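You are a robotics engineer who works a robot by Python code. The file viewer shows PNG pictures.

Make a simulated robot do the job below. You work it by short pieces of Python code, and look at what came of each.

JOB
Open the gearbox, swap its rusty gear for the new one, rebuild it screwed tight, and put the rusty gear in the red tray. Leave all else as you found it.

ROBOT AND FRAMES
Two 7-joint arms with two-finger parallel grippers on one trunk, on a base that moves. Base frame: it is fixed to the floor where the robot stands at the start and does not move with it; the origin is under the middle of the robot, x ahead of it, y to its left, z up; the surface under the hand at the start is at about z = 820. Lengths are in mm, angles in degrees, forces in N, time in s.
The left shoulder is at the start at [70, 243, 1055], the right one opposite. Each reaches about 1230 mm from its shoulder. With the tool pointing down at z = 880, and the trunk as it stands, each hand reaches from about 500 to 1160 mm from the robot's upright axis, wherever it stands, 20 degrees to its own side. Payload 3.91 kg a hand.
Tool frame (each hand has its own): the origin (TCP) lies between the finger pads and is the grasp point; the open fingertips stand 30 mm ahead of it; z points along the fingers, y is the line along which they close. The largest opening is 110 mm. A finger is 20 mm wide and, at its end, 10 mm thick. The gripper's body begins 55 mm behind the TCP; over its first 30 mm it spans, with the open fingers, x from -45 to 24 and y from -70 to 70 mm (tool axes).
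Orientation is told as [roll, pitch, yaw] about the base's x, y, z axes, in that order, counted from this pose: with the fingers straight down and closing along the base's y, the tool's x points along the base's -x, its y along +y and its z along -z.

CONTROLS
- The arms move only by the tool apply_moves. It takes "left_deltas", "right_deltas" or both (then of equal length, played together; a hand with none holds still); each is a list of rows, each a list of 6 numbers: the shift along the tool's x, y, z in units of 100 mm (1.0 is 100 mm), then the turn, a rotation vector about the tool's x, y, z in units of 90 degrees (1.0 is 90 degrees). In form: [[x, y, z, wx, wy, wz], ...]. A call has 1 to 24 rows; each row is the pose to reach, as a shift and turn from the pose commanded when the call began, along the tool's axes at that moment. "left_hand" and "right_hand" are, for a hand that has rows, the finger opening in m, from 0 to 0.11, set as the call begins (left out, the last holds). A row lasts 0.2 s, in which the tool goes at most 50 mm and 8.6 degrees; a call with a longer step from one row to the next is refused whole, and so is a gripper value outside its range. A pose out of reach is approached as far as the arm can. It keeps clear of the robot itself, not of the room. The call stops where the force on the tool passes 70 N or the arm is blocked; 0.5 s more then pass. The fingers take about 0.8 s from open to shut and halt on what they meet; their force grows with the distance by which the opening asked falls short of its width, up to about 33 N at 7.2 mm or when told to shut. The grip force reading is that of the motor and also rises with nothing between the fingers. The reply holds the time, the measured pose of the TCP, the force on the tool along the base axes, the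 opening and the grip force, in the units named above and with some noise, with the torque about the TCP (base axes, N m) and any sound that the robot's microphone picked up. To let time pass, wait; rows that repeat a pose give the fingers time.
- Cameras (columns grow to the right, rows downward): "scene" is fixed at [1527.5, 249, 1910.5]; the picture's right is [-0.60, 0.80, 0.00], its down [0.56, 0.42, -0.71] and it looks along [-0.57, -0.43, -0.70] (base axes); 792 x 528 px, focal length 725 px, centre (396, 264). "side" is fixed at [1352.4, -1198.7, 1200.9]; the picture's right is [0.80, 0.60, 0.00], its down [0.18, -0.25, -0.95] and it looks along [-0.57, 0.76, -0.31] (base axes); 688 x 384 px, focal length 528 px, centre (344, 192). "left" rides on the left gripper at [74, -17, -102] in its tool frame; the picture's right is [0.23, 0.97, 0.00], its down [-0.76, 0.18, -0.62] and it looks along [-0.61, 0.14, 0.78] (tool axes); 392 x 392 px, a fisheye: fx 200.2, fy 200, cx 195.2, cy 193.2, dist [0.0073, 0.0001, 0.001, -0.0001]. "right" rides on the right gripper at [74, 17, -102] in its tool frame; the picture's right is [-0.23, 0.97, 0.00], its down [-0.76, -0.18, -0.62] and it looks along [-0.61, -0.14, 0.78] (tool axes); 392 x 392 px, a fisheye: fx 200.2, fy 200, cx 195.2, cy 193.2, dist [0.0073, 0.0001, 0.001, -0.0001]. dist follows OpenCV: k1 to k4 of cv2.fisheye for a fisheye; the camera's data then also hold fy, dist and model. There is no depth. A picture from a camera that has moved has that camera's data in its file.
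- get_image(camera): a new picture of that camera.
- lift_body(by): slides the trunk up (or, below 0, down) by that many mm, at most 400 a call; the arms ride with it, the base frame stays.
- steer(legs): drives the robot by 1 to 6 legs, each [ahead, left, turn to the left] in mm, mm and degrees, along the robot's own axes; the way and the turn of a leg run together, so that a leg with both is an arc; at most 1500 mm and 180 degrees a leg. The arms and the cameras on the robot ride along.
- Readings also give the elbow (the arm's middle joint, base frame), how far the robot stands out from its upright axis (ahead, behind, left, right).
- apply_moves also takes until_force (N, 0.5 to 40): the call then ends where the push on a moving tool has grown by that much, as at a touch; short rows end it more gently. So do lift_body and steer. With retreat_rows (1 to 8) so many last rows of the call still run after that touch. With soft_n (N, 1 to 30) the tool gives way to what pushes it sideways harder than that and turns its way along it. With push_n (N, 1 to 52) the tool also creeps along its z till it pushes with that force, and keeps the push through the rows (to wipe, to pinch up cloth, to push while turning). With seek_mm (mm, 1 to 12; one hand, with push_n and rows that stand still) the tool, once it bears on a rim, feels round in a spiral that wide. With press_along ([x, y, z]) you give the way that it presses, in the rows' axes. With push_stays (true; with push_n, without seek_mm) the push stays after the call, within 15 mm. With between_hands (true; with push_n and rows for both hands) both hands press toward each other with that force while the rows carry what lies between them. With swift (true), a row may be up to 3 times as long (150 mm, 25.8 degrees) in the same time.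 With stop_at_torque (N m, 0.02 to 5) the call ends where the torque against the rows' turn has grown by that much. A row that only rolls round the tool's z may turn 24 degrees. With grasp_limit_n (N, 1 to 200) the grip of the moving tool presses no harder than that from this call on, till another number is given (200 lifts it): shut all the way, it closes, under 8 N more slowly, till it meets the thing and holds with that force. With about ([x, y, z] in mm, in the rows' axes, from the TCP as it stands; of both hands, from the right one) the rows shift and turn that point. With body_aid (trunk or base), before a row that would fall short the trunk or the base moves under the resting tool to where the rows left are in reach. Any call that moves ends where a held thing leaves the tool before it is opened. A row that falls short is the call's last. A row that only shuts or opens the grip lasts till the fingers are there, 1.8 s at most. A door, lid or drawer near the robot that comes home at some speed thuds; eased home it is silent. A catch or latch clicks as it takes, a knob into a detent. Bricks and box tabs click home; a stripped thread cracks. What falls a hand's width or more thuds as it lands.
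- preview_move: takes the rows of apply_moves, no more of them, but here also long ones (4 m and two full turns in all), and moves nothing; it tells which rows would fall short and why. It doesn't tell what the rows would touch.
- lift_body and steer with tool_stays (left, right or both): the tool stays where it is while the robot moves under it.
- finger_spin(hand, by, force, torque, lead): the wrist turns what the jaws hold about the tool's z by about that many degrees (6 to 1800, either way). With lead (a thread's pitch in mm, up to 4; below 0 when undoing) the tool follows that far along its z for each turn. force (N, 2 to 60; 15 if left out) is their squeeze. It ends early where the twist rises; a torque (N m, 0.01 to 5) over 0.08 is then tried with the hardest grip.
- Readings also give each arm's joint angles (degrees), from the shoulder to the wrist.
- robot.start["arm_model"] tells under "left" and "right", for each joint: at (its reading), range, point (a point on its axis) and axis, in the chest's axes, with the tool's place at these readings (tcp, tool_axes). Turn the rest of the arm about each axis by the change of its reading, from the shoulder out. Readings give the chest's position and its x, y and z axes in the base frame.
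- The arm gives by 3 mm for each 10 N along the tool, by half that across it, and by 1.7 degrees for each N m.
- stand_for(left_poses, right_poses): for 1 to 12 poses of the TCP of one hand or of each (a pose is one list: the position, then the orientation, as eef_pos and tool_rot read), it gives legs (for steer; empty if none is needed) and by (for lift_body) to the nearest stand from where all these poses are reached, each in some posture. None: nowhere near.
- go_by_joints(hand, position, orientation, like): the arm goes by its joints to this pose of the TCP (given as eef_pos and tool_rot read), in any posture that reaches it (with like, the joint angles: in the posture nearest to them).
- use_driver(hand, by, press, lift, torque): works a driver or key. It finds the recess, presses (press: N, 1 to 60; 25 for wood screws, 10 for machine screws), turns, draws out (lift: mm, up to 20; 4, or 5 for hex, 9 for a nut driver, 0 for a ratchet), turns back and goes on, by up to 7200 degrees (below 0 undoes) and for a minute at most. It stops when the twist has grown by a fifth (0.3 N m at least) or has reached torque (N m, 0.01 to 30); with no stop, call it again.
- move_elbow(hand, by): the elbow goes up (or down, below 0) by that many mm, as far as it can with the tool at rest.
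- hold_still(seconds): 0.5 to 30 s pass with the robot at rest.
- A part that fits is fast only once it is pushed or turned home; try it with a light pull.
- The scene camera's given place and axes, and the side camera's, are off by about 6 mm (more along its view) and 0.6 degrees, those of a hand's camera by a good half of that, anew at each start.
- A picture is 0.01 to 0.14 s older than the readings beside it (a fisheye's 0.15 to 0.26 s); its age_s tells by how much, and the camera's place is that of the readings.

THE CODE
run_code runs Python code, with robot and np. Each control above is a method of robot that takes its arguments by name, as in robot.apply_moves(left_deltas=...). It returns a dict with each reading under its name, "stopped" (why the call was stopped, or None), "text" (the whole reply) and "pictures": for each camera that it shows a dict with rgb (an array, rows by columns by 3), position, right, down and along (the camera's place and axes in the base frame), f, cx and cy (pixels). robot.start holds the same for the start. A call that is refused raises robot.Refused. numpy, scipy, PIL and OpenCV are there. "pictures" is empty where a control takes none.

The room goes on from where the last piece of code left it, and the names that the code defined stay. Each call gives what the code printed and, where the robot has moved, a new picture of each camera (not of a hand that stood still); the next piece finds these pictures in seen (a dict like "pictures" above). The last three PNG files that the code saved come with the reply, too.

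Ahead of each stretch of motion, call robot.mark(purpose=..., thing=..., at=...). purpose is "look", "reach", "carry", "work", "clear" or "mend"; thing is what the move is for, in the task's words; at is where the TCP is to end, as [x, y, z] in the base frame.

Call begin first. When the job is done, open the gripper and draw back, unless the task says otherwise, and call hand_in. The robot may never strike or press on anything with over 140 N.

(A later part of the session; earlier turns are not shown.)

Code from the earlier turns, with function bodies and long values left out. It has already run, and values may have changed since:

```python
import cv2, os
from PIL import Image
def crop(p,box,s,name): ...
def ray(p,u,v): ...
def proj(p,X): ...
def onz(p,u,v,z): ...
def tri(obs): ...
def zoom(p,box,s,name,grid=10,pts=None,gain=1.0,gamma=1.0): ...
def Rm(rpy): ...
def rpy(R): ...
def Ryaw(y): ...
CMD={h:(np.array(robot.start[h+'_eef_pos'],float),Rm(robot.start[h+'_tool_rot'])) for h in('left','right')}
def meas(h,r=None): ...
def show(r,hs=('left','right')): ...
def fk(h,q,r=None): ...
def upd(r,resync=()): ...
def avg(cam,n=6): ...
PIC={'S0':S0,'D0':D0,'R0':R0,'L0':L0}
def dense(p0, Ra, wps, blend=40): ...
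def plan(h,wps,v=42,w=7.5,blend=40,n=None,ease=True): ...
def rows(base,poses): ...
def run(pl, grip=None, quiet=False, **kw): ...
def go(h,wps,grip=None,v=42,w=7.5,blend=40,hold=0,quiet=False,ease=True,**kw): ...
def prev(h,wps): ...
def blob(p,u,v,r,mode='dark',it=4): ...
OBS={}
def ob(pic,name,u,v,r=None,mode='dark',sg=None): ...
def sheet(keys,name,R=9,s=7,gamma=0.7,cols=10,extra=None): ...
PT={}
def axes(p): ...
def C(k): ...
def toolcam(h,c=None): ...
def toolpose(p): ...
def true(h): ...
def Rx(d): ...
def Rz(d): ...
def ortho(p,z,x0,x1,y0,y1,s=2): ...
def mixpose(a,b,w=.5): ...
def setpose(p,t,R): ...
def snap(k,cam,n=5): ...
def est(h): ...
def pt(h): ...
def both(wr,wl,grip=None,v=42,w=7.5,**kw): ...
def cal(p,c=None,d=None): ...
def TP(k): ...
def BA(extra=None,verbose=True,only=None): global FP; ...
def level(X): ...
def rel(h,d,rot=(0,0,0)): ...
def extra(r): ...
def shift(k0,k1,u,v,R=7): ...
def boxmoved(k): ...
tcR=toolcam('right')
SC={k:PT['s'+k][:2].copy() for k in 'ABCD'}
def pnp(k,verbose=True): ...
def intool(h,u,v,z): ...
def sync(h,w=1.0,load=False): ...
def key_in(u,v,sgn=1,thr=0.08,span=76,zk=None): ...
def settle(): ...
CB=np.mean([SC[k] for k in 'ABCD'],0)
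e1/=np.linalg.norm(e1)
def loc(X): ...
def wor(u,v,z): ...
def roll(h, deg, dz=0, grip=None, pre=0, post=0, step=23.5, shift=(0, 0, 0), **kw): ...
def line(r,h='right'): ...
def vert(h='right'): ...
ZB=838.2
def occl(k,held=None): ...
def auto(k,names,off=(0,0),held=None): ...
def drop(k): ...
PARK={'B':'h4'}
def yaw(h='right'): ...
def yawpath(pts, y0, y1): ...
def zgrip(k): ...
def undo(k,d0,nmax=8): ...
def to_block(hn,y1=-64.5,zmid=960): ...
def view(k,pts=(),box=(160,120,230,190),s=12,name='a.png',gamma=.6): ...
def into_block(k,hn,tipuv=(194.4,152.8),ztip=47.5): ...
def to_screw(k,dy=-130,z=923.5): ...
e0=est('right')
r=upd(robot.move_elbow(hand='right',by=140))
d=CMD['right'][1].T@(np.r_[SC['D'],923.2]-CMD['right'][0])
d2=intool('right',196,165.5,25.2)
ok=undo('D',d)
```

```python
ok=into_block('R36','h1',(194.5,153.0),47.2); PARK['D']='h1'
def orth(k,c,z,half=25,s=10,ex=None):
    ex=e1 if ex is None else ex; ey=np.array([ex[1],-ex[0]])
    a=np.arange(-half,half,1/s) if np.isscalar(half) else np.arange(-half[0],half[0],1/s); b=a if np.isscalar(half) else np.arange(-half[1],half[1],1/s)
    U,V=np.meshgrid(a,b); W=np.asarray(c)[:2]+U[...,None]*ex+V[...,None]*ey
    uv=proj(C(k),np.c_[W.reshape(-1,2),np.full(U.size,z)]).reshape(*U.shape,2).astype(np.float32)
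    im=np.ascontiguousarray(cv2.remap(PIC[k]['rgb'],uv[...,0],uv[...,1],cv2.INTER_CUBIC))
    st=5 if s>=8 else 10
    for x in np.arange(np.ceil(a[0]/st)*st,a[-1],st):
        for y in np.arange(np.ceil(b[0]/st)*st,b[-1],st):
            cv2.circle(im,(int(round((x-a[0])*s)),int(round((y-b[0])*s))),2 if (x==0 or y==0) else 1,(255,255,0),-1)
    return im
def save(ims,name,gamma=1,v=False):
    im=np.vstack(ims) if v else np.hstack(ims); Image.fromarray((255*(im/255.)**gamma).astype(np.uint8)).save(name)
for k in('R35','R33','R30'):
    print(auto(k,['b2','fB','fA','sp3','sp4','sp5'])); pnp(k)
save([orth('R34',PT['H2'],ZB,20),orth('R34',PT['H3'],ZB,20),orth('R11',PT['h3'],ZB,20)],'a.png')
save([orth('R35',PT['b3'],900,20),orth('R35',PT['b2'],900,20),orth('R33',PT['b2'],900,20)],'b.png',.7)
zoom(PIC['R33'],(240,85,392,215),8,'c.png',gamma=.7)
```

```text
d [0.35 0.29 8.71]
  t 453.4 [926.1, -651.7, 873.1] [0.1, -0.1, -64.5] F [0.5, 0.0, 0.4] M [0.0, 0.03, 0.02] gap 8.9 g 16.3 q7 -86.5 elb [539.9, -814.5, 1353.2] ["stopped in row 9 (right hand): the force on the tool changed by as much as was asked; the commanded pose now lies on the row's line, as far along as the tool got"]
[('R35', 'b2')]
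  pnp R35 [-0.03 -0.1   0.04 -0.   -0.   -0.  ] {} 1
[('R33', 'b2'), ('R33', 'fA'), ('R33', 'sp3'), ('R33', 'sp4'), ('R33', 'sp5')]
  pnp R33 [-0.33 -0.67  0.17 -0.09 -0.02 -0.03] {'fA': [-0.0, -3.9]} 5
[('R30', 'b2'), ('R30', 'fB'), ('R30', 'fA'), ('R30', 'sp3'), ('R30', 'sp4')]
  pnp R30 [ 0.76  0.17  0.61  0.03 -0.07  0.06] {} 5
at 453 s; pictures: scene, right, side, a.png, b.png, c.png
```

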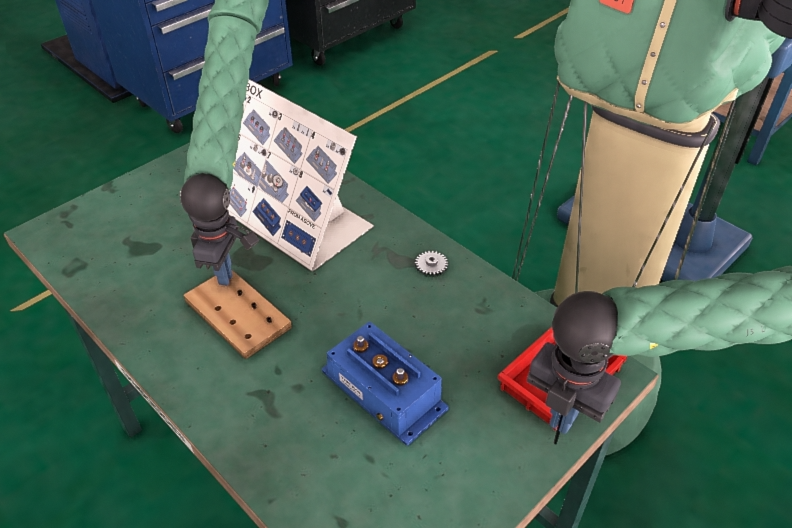

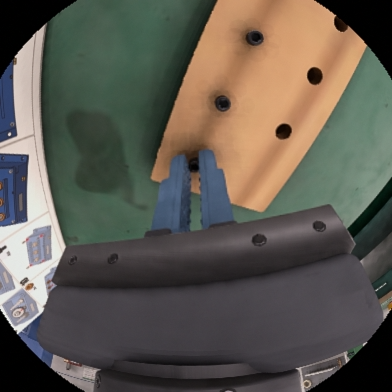

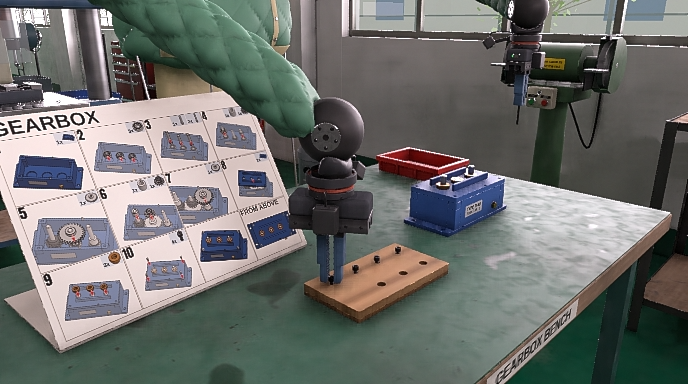

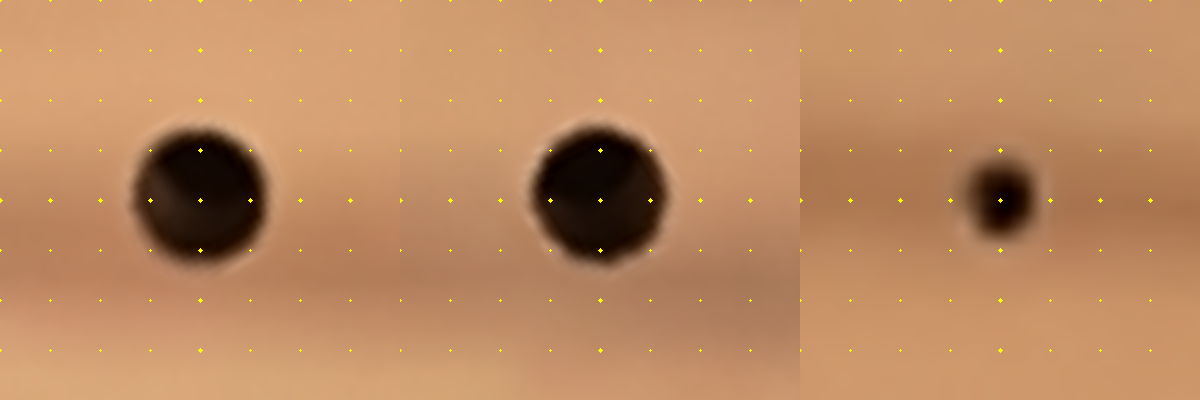

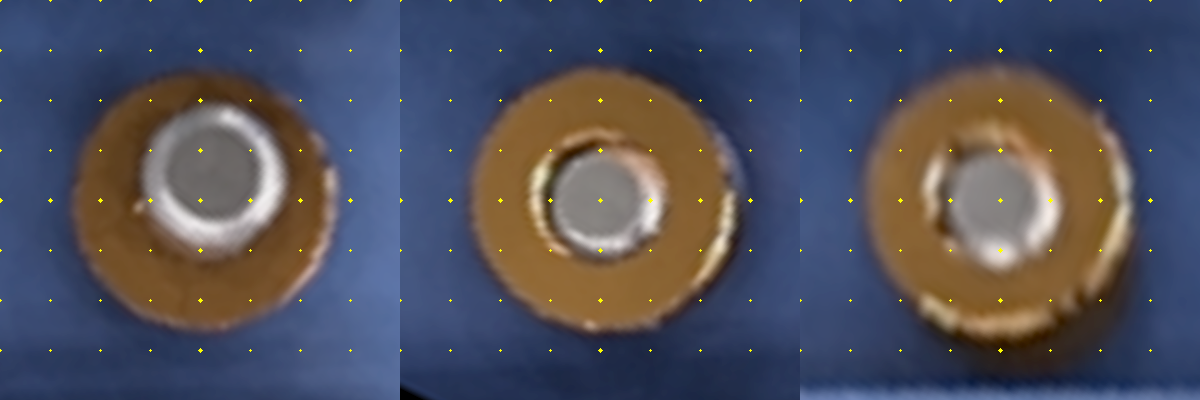

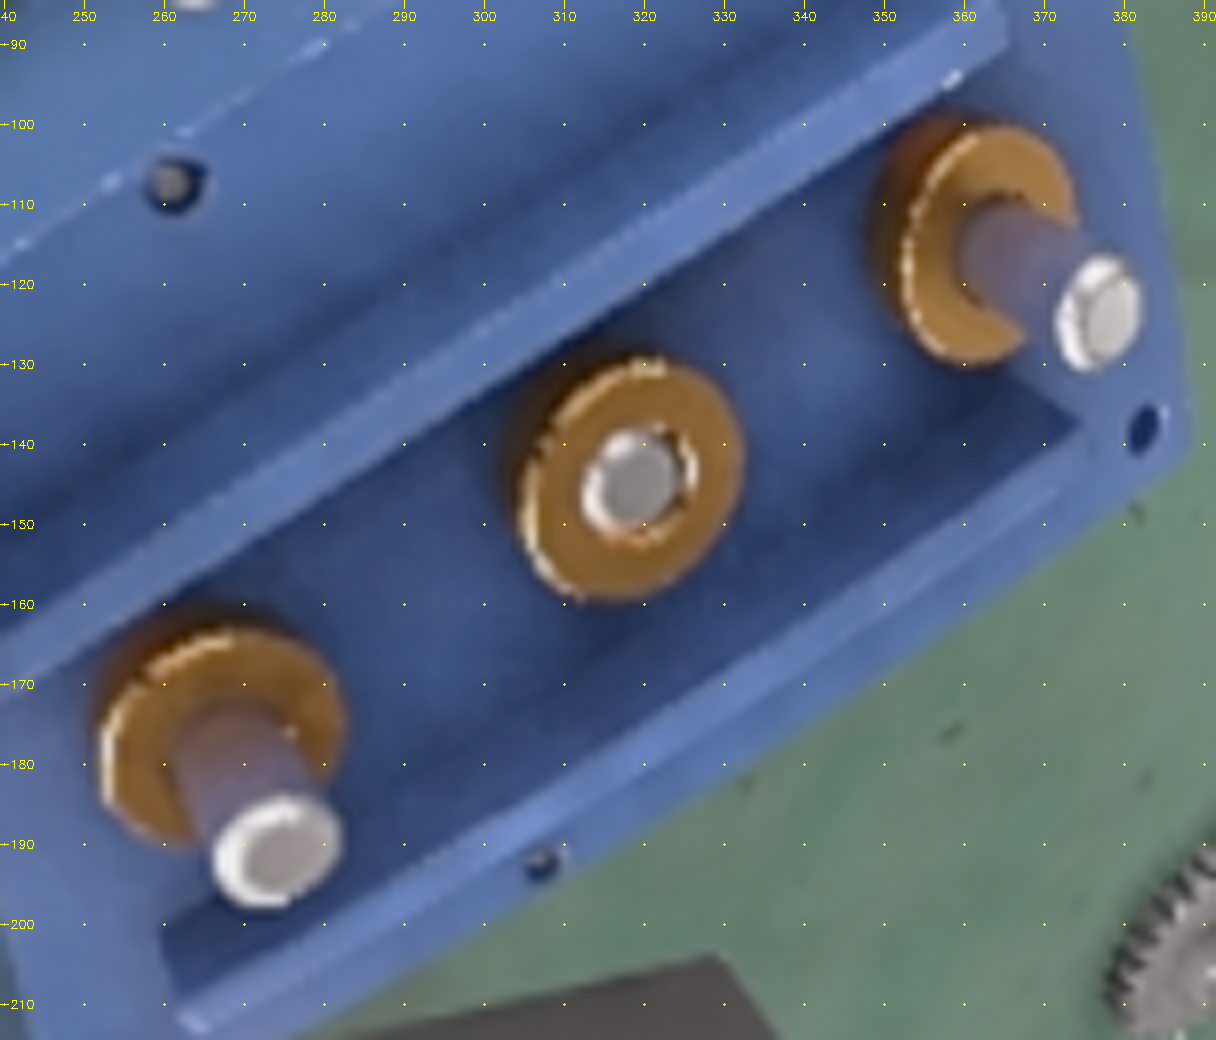

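```python
OBS.pop(('R33','fA'))
YB=np.degrees(np.arctan2(e1[1],e1[0]))-90
SH={1:wor(-57.1,0,0)[:2],2:wor(-7.1,0,0)[:2],3:wor(42.9,0,0)[:2]}
p,R=CMD['right']; y0=yaw()
robot.mark(purpose='clear',thing='gearbox screw',at=list(p+[0,0,15]))
run({'right':[(p,R),(p+[0,0,2],R),(p+[0,0,14],R)]},{'right':19},quiet=True)
robot.mark(purpose='reach',thing='gearbox bushing',at=[*SH[1],923.5])
w=yawpath([(np.r_[p[:2]+(SH[1]-p[:2])*.3,975],.4),(np.r_[SH[1],975],.95,20),(np.r_[SH[1],940],1)],y0,YB)
r=go('right',w,grip=37,w=8.3,quiet=True); r=settle(); line(r); pt('right')
snap('R37','right')
for k in 'ABCD': PT['fo'+k]=np.r_[SC[k],892.0]   # empty screw holes in the cover
print(auto('R37',['b2','foA','foB','foC','foD','fA','fB','H1','H2','H3','sp1']))
t,R=pnp('R37');print(t,rpy(R),SH[1])
view('R37',[proj(C('R37'),np.r_[SH[1],900]),proj(C('R37'),np.r_[SH[1],917])],box=(130,100,270,220),s=7)
```

```text
t 458.9 [923.7, -293.6, 939.0] [0.1, -0.2, -8.1] F [-0.6, -0.1, 0.4] M [-0.01, 0.02, 0.01] gap 36.7 g 0.1 q7 -109.9 elb [671.1, -663.6, 1376.2] []
  est right [ 923.3 -293.8  939.3] [ 0.1  -0.17 -8.03]  cmd-est [-0.2 -0.2  0.7]
[('R37', 'foA'), ('R37', 'foC'), ('R37', 'foD'), ('R37', 'fA'), ('R37', 'H1'), ('R37', 'H2'), ('R37', 'H3')]
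  pnp R37 [-0.24 -0.59 -0.46 -0.    0.07 -0.01] {'fA': [-1.5, -3.0]} 7
[ 923.03946769 -294.38824237  938.81366463] [ 0.08521229 -0.09964195 -8.03971237] [ 923.10100437 -294.04517968]
at 459 s; pictures: scene, right, side, a.png
```

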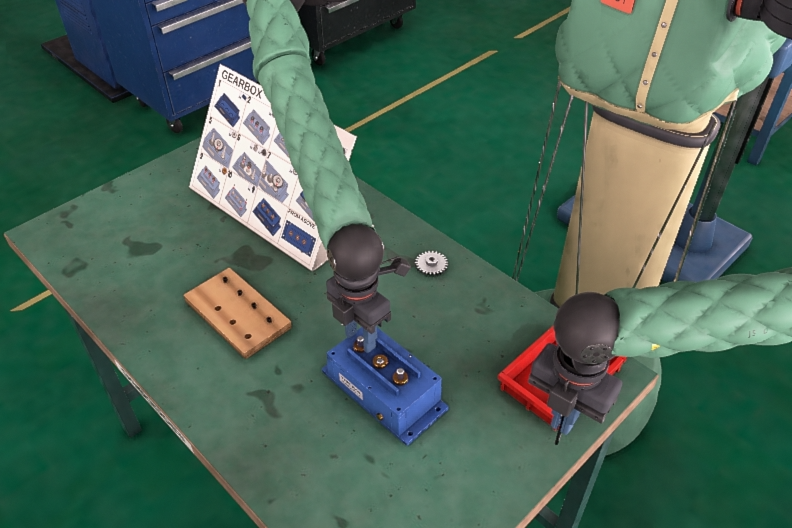

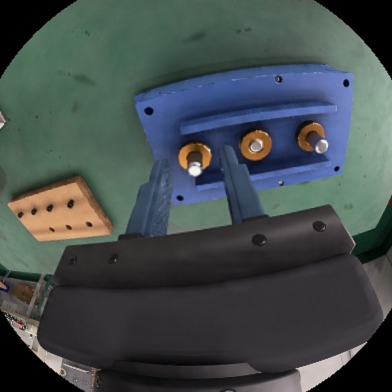

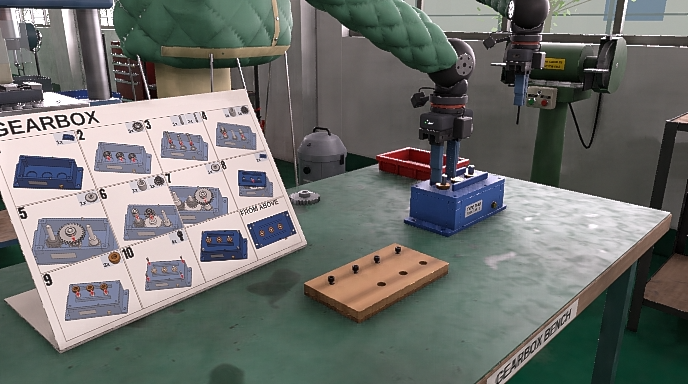

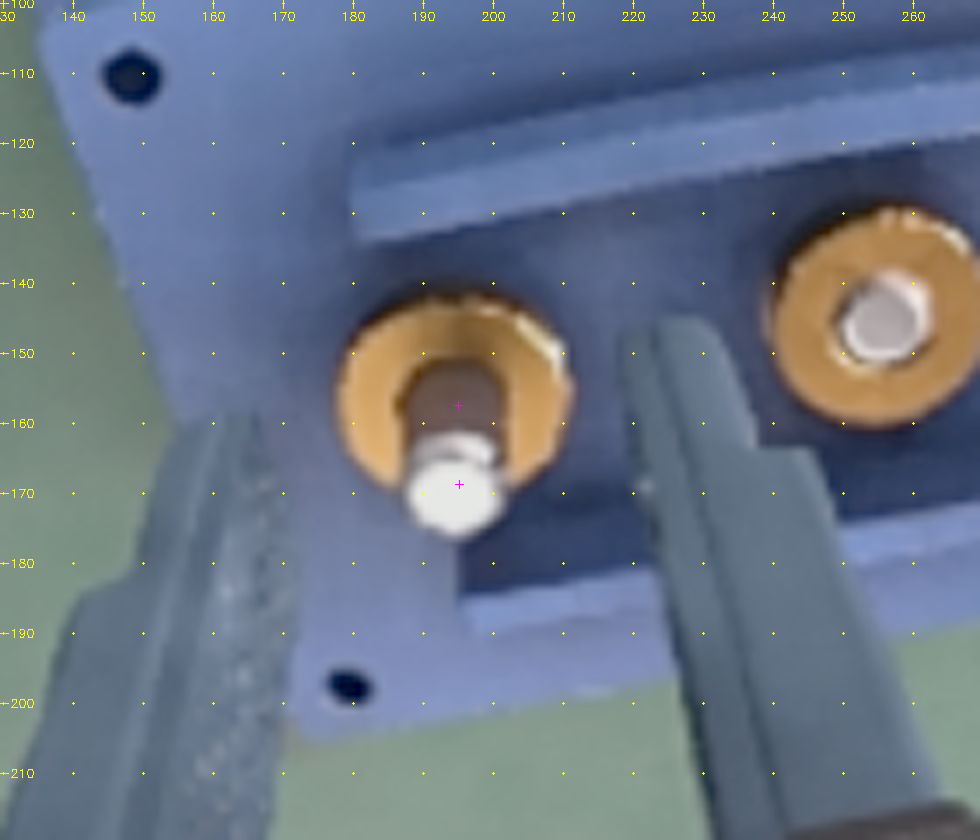

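```python
OBS.pop(('R37','fA'))
CMD['right']=TP('R37')
RB=Ryaw(YB)
r=go('right',[(np.r_[SH[1],923.3],RB)],v=7,quiet=True)
r=run({'right':[CMD['right']]},{'right':18},quiet=True);line(r)
robot.mark(purpose='work',thing='gearbox bushing',at=[*SH[1],965])
r=go('right',[(np.r_[SH[1],935],RB)],v=3,until_force=12,ease=False,quiet=True);line(r)
snap('R38','right');snap('D38','side')
view('R38',box=(130,100,270,220),s=7); zoom(PIC['D38'],(405,150,485,210),12,'b.png',gamma=.8)
```

```text
t 460.7 [923.5, -293.4, 923.3] [0.0, -0.1, -8.1] F [-1.5, -1.7, 1.3] M [-0.02, 0.02, 0.01] gap 24.8 g 22.4 q7 -110.1 elb [670.4, -659.8, 1369.9] []
  t 462.0 [923.8, -291.8, 935.9] [-0.1, 0.0, -8.1] F [0.1, -1.2, 0.0] M [0.0, 0.01, 0.02] gap 24.2 g 31.9 q7 -110.1 elb [671.9, -663.2, 1371.0] []
at 462 s; pictures: scene, right, side, a.png, b.png
```

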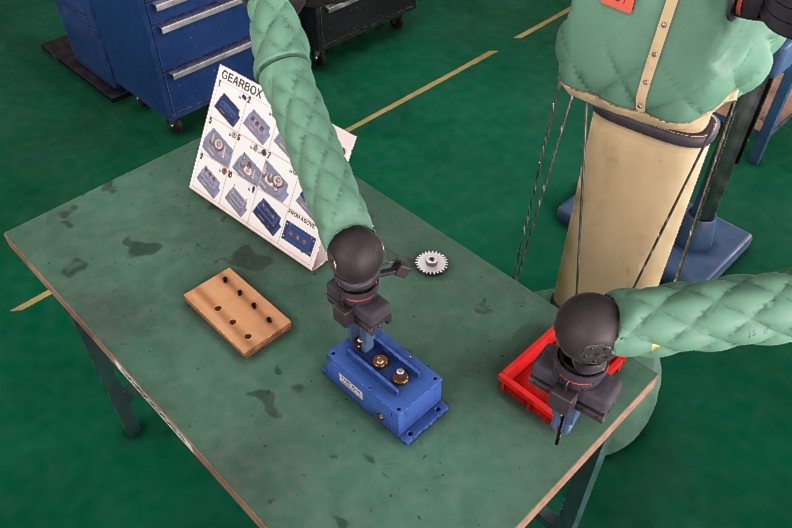

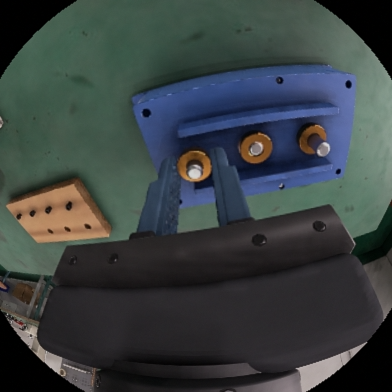

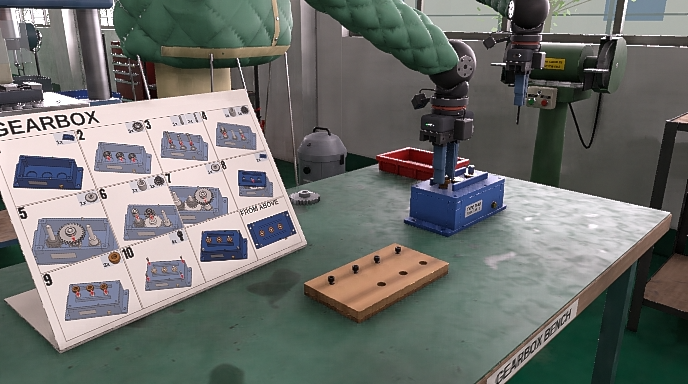

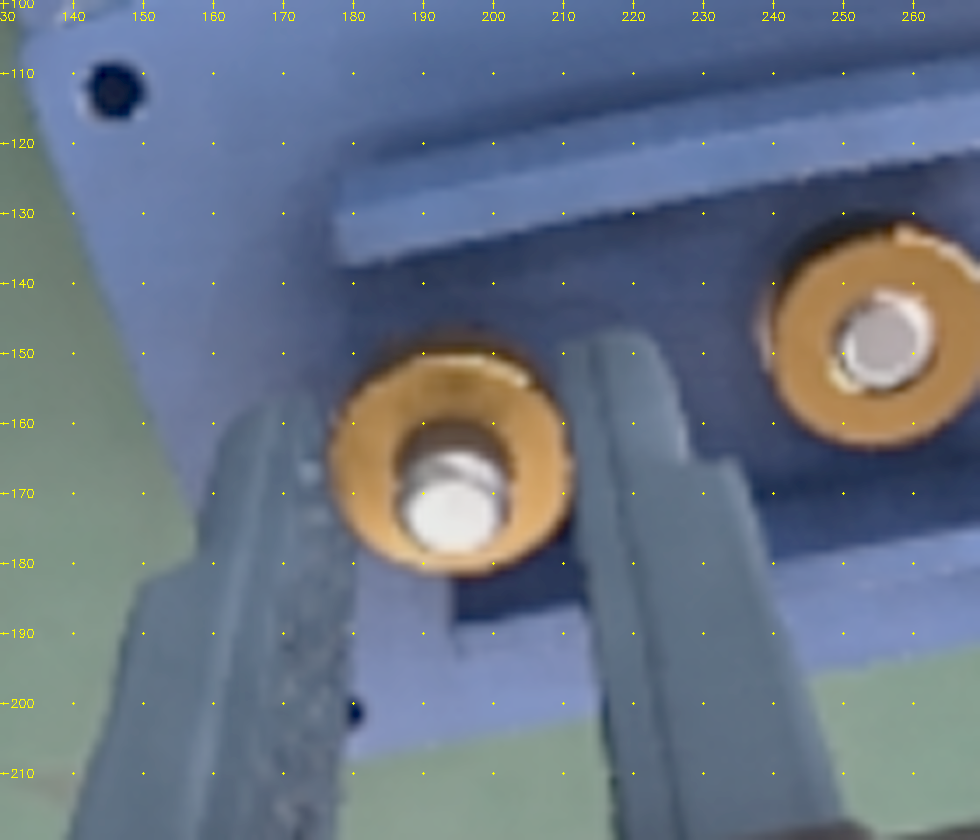

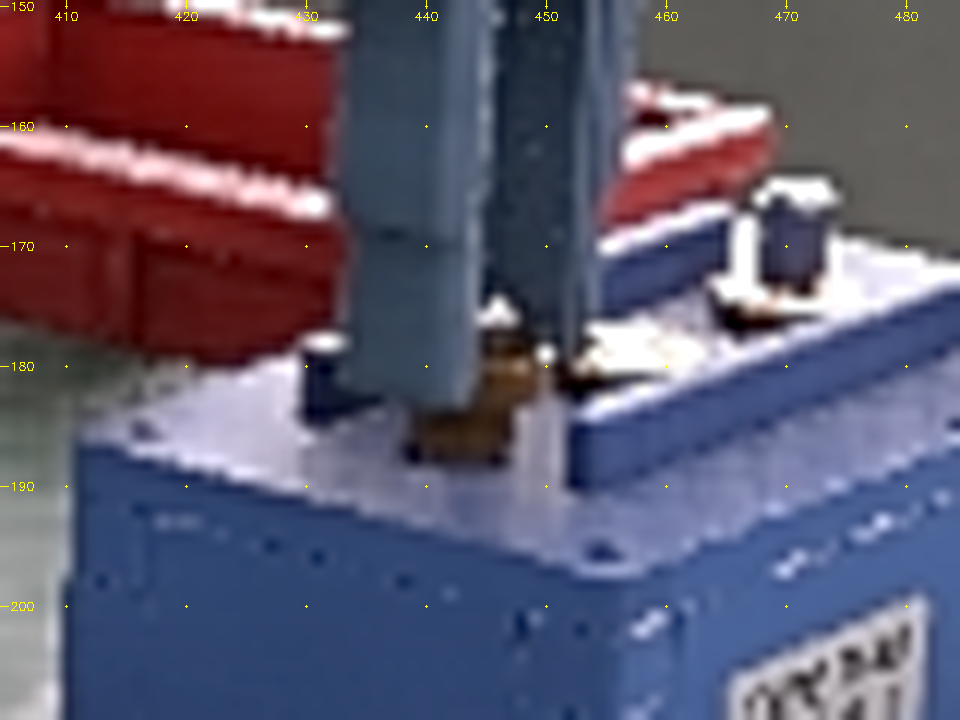

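```python
BP={i:wor(-50+ (i-1)*55,125,0)[:2] for i in(1,2,3)}; print(BP)
robot.mark(purpose='carry',thing='gearbox bushing',at=[*BP[1],864])
r=go('right',[(np.r_[SH[1],970],RB)],v=9,quiet=True,ease=False,until_force=10);line(r)
if not r['stopped']:
    r=go('right',[(np.r_[SH[1],980],RB,8),(np.r_[BP[1],978],RB,35),(np.r_[BP[1],875],RB)],v=36,quiet=True);line(r)
    snap('D39','side')
    r=go('right',[(np.r_[BP[1],856],RB)],v=2.2,until_force=2.5,ease=False,quiet=True);line(r);pt('right')
    snap('R39','right');snap('D39b','side')
    view('R39',box=(130,100,270,220),s=7); zoom(PIC['D39'],(475,190,535,250),14,'b.png',gamma=.8)
```

```text
{1: array([1047.86819322, -304.46432488]), 2: array([1055.54602815, -250.00286281]), 3: array([1063.22386309, -195.54140074])}
  t 463.7 [923.3, -294.6, 970.0] [-0.1, -0.1, -8.1] F [0.1, 0.1, -0.4] M [-0.01, -0.01, 0.01] gap 24.2 g 32.0 q7 -110.0 elb [667.9, -669.2, 1397.6] []
  t 465.7 [1050.0, -304.3, 874.0] [-0.1, 0.0, -8.2] F [0.2, 0.3, -0.2] M [0.01, 0.01, -0.02] gap 24.2 g 31.7 q7 -127.0 elb [696.0, -588.4, 1316.4] []
  t 467.9 [1047.9, -304.5, 861.1] [-0.1, 0.0, -8.2] F [0.1, 1.3, -0.2] M [-0.01, 0.04, 0.0] gap 24.2 g 31.6 q7 -127.4 elb [698.8, -580.4, 1306.1] ["stopped in row 8 (right hand): the force on the tool changed by as much as was asked; the commanded pose now lies on the row's line, as far along as the tool got"]
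  est right [1047.9 -304.3  861. ] [-0.04  0.   -8.09]  cmd-est [-0.  -0.2  0.1]
at 468 s; pictures: scene, right, side, a.png, b.png
```

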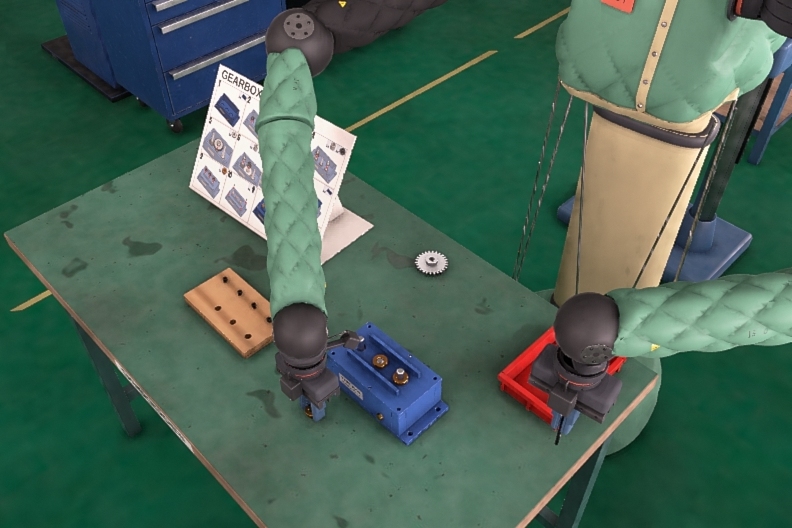

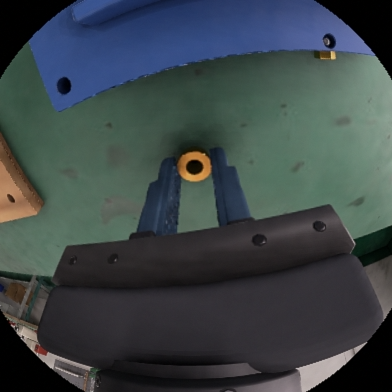

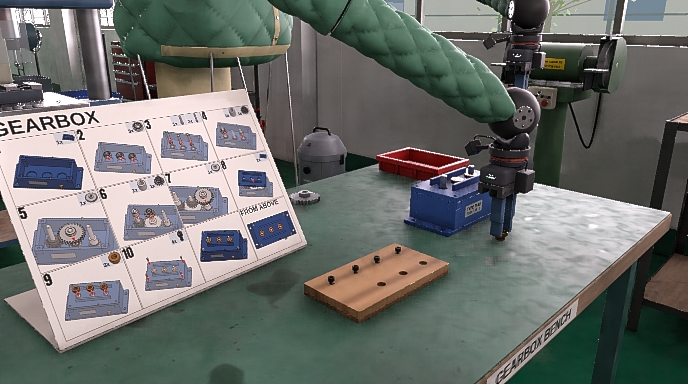

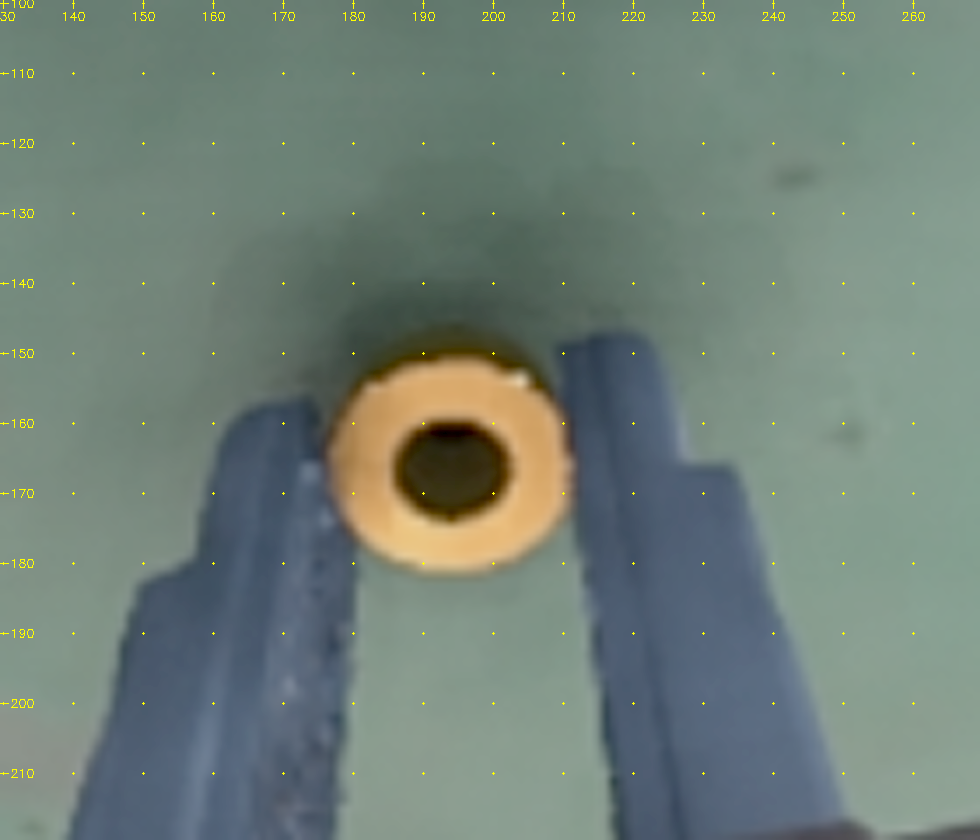

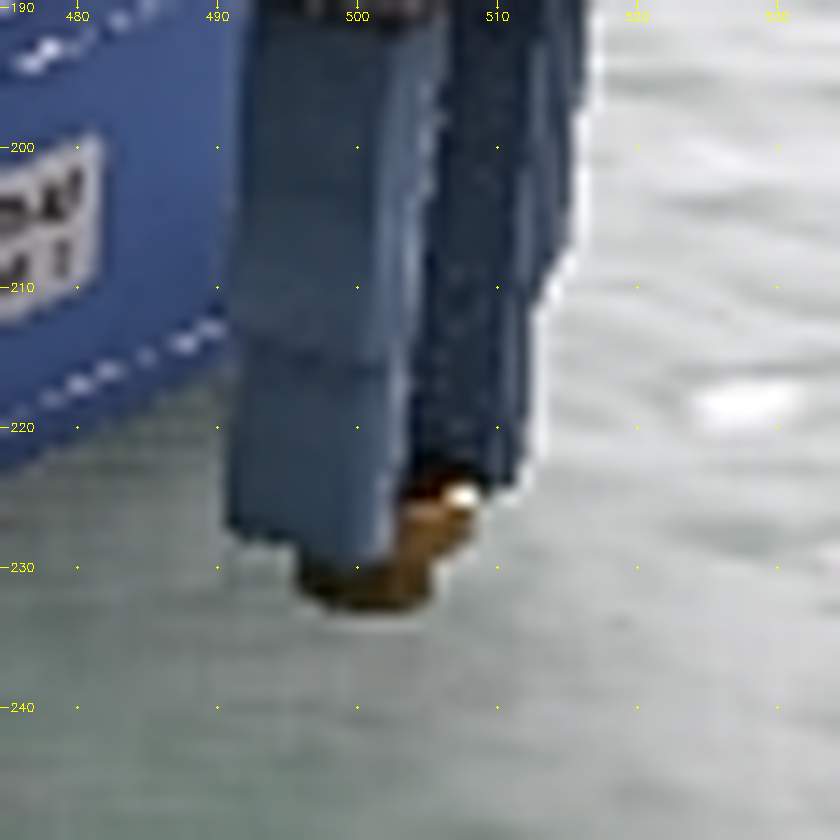

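```python
def release(thing,gap,up=16):
    p,R=CMD['right']; robot.mark(purpose='clear',thing=thing,at=list(p+[0,0,up]))
    return run({'right':[(p,R),(p+[0,0,1.5],R),(p+[0,0,up],R)]},{'right':gap},quiet=True)
def touch(z,h='right',f=2.5,v=2.2):
    p,R=CMD[h]; r=go(h,[(np.r_[p[:2],z],R)],v=v,until_force=f,ease=False,quiet=True)
    if r['stopped']: CMD[h]=(np.r_[p[:2],est(h)[0][2]-0.3*max(0,r[h+'_wrist_force'][2])],R)
    line(r,h); return r
CMD['right']=(np.r_[BP[1],861.0],RB)
def bush_out(i):
    release('gearbox bushing',37)
    p,R=CMD['right']; robot.mark(purpose='reach',thing='gearbox bushing',at=[*SH[i],923.3])
    ps=plan('right',[(np.r_[p[:2],968],RB,35),(np.r_[SH[i],968],RB,18),(np.r_[SH[i],938],RB)],v=38)+[(np.r_[SH[i],z],RB) for z in(932,927,924.3,923.3,923.3)]
    r=run({'right':ps},quiet=True);line(r)
    if r['stopped']: return False
    r=run({'right':[CMD['right']]},{'right':18},quiet=True);line(r)
    if not 22<r['right_finger_gap']<27.5: return False
    robot.mark(purpose='carry',thing='gearbox bushing',at=[*BP[i],861])
    r=go('right',[(np.r_[SH[i],966 if i!=2 else 948],RB)],v=5,quiet=True,ease=False,until_force=10);line(r)
    if r['stopped']: return False
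    r=go('right',[(np.r_[SH[i],976],RB,8),(np.r_[BP[i],976],RB,35),(np.r_[BP[i],868],RB)],v=36,quiet=True)
    r=touch(857); return bool(r['stopped'])
ok=bush_out(2); snap('R40','right')
if ok: ok=bush_out(3); snap('R41','right')
print(ok)
```

```text
t 471.9 [931.0, -243.6, 924.6] [-0.2, 0.1, -8.1] F [-0.4, 0.1, 0.0] M [0.03, 0.03, 0.02] gap 37.3 g 0.0 q7 -108.2 elb [689.7, -619.9, 1362.4] []
  t 473.1 [930.6, -243.9, 924.4] [-0.3, 0.3, -8.0] F [-1.5, -0.9, -0.3] M [-0.06, 0.06, 0.0] gap 24.2 g 31.8 q7 -108.3 elb [692.1, -620.5, 1363.2] []
  t 474.5 [930.0, -243.5, 951.2] [-0.2, 0.2, -8.0] F [1.4, 0.0, -0.1] M [-0.01, -0.02, -0.02] gap 24.2 g 31.1 q7 -108.0 elb [686.4, -629.6, 1377.2] []
  t 478.4 [1056.7, -248.4, 861.4] [-0.2, 0.2, -8.1] F [0.2, 0.3, -0.9] M [-0.01, -0.01, 0.03] gap 24.2 g 31.5 q7 -125.8 elb [711.2, -538.6, 1293.2] ["stopped in row 5 (right hand): the force on the tool changed by as much as was asked; the commanded pose now lies on the row's line, as far along as the tool got"]
  t 482.3 [936.7, -194.3, 923.0] [0.0, 0.2, -8.0] F [0.3, 0.0, 0.2] M [-0.02, 0.01, 0.0] gap 37.4 g 0.1 q7 -106.5 elb [704.8, -583.2, 1349.5] []
  t 483.6 [936.8, -195.0, 922.3] [-0.2, -0.1, -8.0] F [-0.6, -2.1, -0.6] M [-0.04, 0.04, -0.01] gap 24.5 g 32.4 q7 -106.4 elb [704.8, -583.2, 1349.5] []
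  t 485.8 [936.3, -195.1, 966.0] [-0.1, -0.1, -8.0] F [-1.1, 1.0, -0.5] M [0.05, 0.0, 0.0] gap 24.5 g 32.2 q7 -106.1 elb [705.2, -591.9, 1376.6] []
  t 489.3 [1063.8, -195.7, 860.0] [-0.1, -0.1, -8.0] F [0.3, -0.2, 0.5] M [-0.01, -0.01, -0.01] gap 24.5 g 32.3 q7 -124.9 elb [718.2, -500.1, 1285.3] ["stopped in row 5 (right hand): the force on the tool changed by as much as was asked; the commanded pose now lies on the row's line, as far along as the tool got"]
True
at 489 s; pictures: scene, right, side
```

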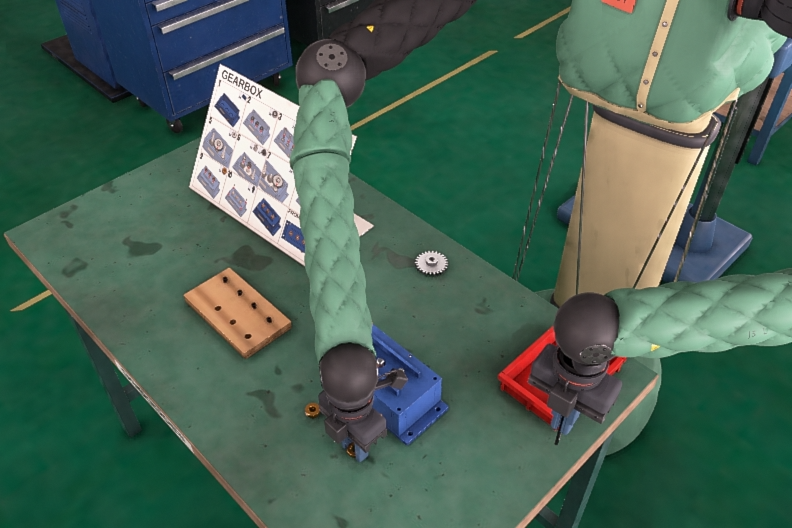

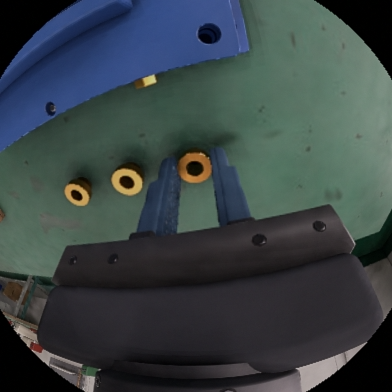

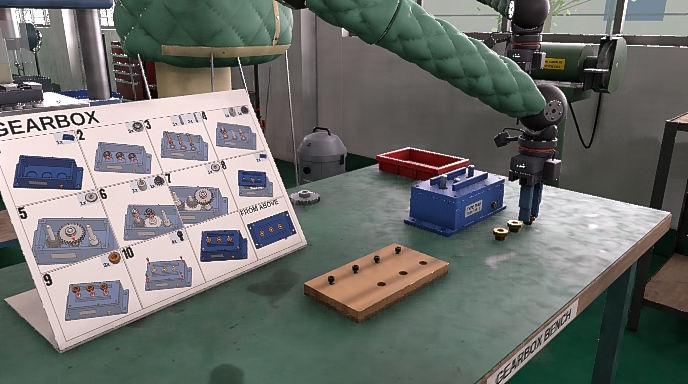

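```python
release('gearbox bushing',40)
RC=Ryaw(YB-90)
p,R=CMD['right']; robot.mark(purpose='reach',thing='gearbox cover',at=[*CB,923.5])
w=yawpath([(np.r_[p[:2],972],.25,35),(np.r_[CB,975],.92,18),(np.r_[CB,945],1)],YB,YB-90)
r=go('right',w,grip=72,w=8.3,quiet=True); r=settle(); line(r); pt('right')
snap('R42','right')
print(auto('R42',['foA','foB','foC','foD','sp1','sp3','sp4','sp5']))
t,R=pnp('R42');print(t,rpy(R),CB)
view('R42',[proj(C('R42'),wor(u,v,z)) for u,v,z in [(0,29,906),(0,-29,906),(17.7,48.7,892),(17.7,-48.7,892),(42.9,0,919),(-7.1,0,900)]],box=(70,20,300,230),s=5)
```

```text
t 494.3 [931.4, -239.1, 943.5] [0.0, -0.3, -97.8] F [0.0, 0.3, -0.6] M [0.02, 0.01, -0.01] gap 72.8 g 0.0 q7 -17.9 elb [689.5, -622.1, 1369.1] []
  est right [ 931.  -238.4  944.5] [ 4.000e-02 -3.000e-01 -9.779e+01]  cmd-est [0.1 0.9 0.5]
[('R42', 'foB'), ('R42', 'foC'), ('R42', 'foD'), ('R42', 'sp3')]
  pnp R42 [ 0.01 -0.05  0.36  0.01  0.   -0.03] {} 4
[ 930.98491375 -238.45979899  944.88604692] [ 3.66357475e-02 -2.84681664e-01 -9.78193584e+01] [ 931.071993   -237.50427997]
at 494 s; pictures: scene, right, side, a.png
```

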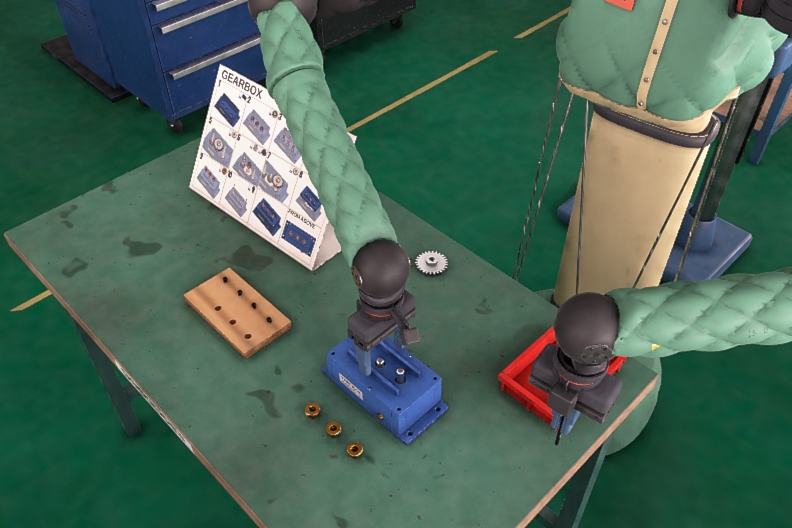

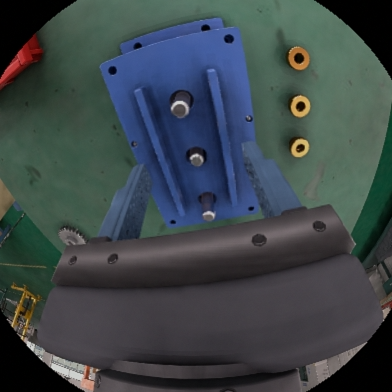

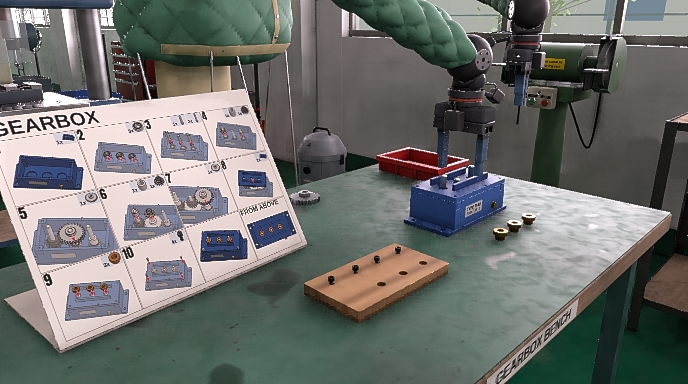

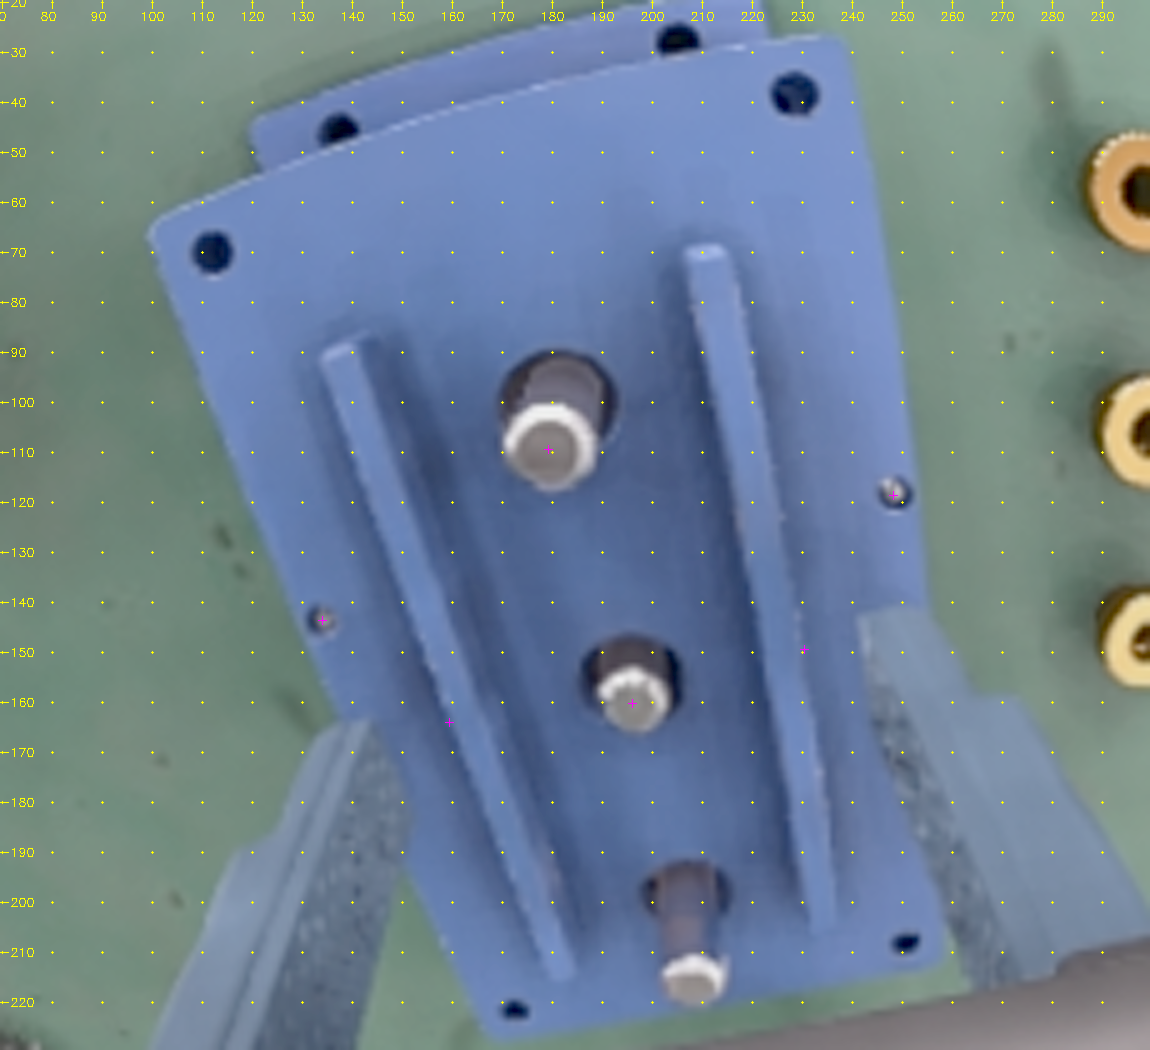

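```python
CMD['right']=TP('R42')
r=go('right',[(np.r_[CB,923.3],RC)],v=8,quiet=True)
r=run({'right':[CMD['right']]*2},{'right':40},quiet=True);line(r)
snap('R43','right'); print(auto('R43',['foA','foB','foC','foD','sp1','sp3','sp4','sp5'])); print(pnp('R43')[0])
robot.mark(purpose='work',thing='gearbox cover',at=[*CB,975])
r=go('right',[(np.r_[CB,940],RC)],v=3,until_force=26,ease=False,quiet=True,hold=2);line(r)
snap('R44','right');snap('D44','side')
zoom(PIC['D44'],(400,140,520,240),9,'a.png',gamma=.8)
```

```text
t 496.2 [932.1, -236.0, 921.8] [-0.1, 0.1, -98.1] F [0.0, 0.1, 0.2] M [-0.26, 0.2, -0.1] gap 57.9 g 32.4 q7 -18.0 elb [691.9, -619.4, 1353.5] []
[('R43', 'foC'), ('R43', 'foD'), ('R43', 'sp3'), ('R43', 'sp4')]
  pnp R43 [-0.52 -0.59  0.05  0.01  0.09 -0.04] {'sp4': [-1.5, 0.8]} 4
[ 931.41491405 -236.85602698  922.13777065]
  t 498.0 [931.9, -236.5, 939.3] [-0.2, 0.1, -98.1] F [0.9, 0.8, -4.3] M [-0.02, 0.02, -0.01] gap 57.9 g 32.6 q7 -17.8 elb [687.0, -618.7, 1362.9] []
at 498 s; pictures: scene, right, side, a.png
```

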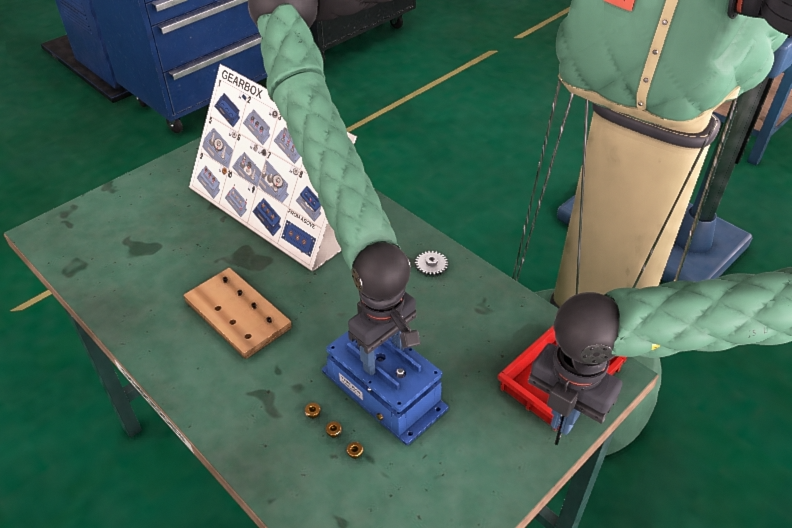

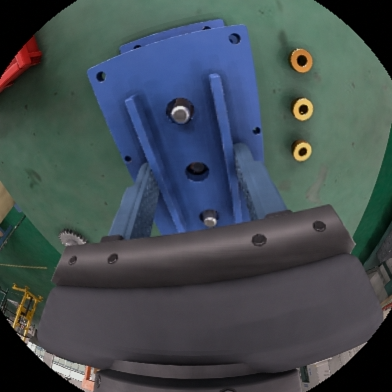

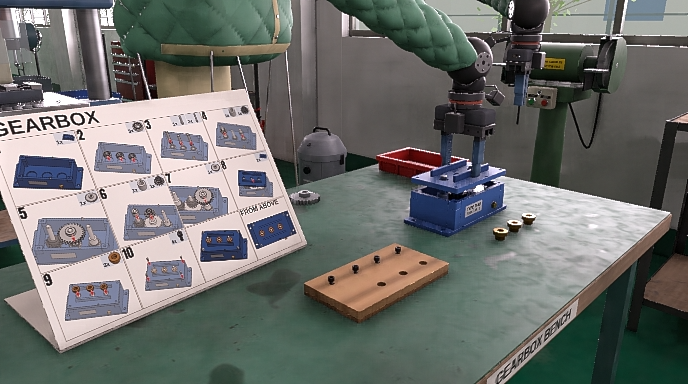

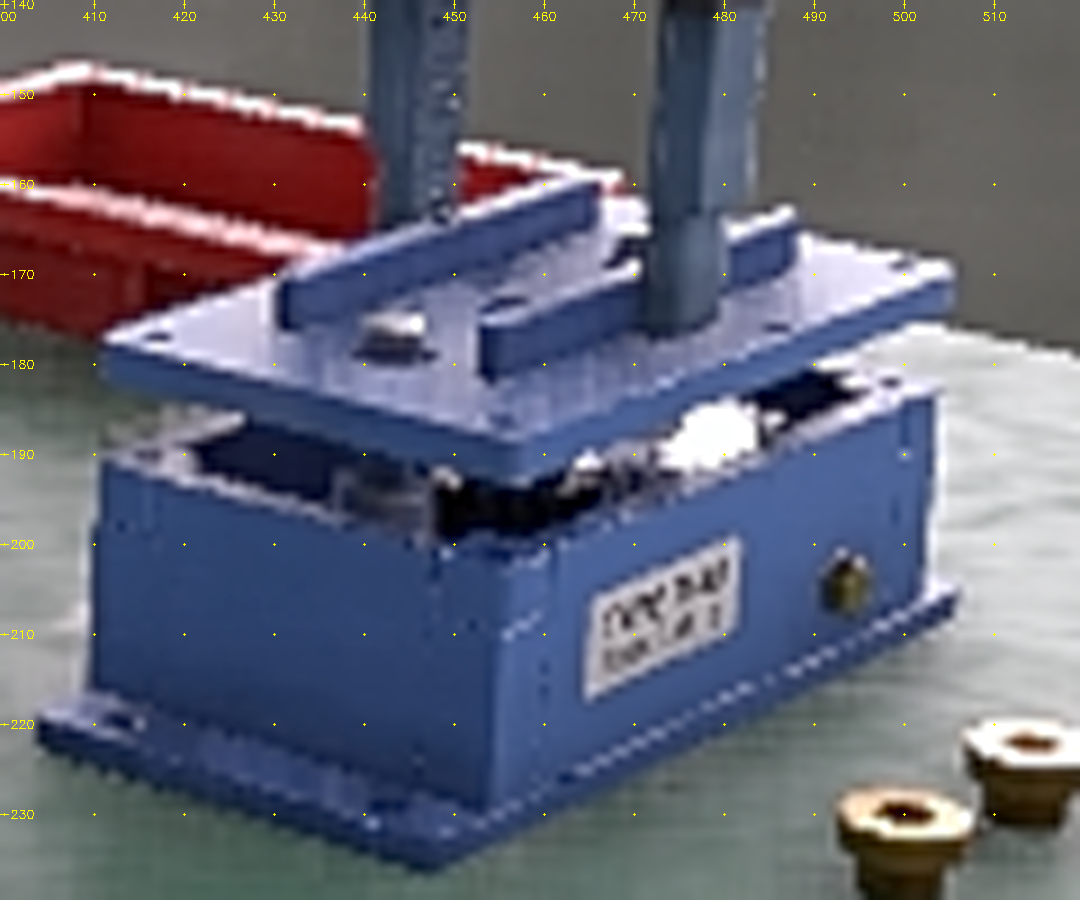

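```python
CP=wor(0,-165,0)[:2]
robot.mark(purpose='carry',thing='gearbox cover',at=[*CP,861])
r=go('right',[(np.r_[CB,966],RC)],v=7,quiet=True,ease=False,until_force=10);line(r)
if not r['stopped']:
    r=go('right',[(np.r_[CB,980],RC,8),(np.r_[CP,978],RC,30),(np.r_[CP,872],RC)],v=34,quiet=True);line(r)
    r=touch(855,f=4.5);pt('right')
    snap('R45','right');snap('S45','scene')
    zoom(PIC['S45'],(315,315,455,450),9,'a.png',gamma=.8)
```

```text
t 499.4 [931.8, -235.2, 964.8] [-0.1, 0.2, -98.1] F [-0.5, -0.2, -4.4] M [0.01, 0.01, 0.01] gap 57.9 g 32.7 q7 -17.6 elb [687.9, -624.6, 1379.2] []
  t 501.9 [770.0, -212.4, 871.6] [-0.1, 0.1, -98.1] F [0.1, -0.8, -4.8] M [0.04, 0.0, -0.01] gap 57.9 g 33.6 q7 2.6 elb [677.7, -632.9, 1331.7] []
  t 503.9 [768.7, -211.2, 861.6] [-0.2, 0.2, -98.1] F [-0.1, -0.7, -4.8] M [0.01, -0.01, 0.04] gap 57.9 g 32.9 q7 2.7 elb [681.9, -629.2, 1322.6] ["stopped in row 8 (right hand): the force on the tool changed by as much as was asked; the commanded pose now lies on the row's line, as far along as the tool got"]
  est right [ 768.8 -211.8  861.3] [ -0.19   0.13 -98.07]  cmd-est [-1.1 -2.7  0. ]
at 504 s; pictures: scene, right, side, a.png
```

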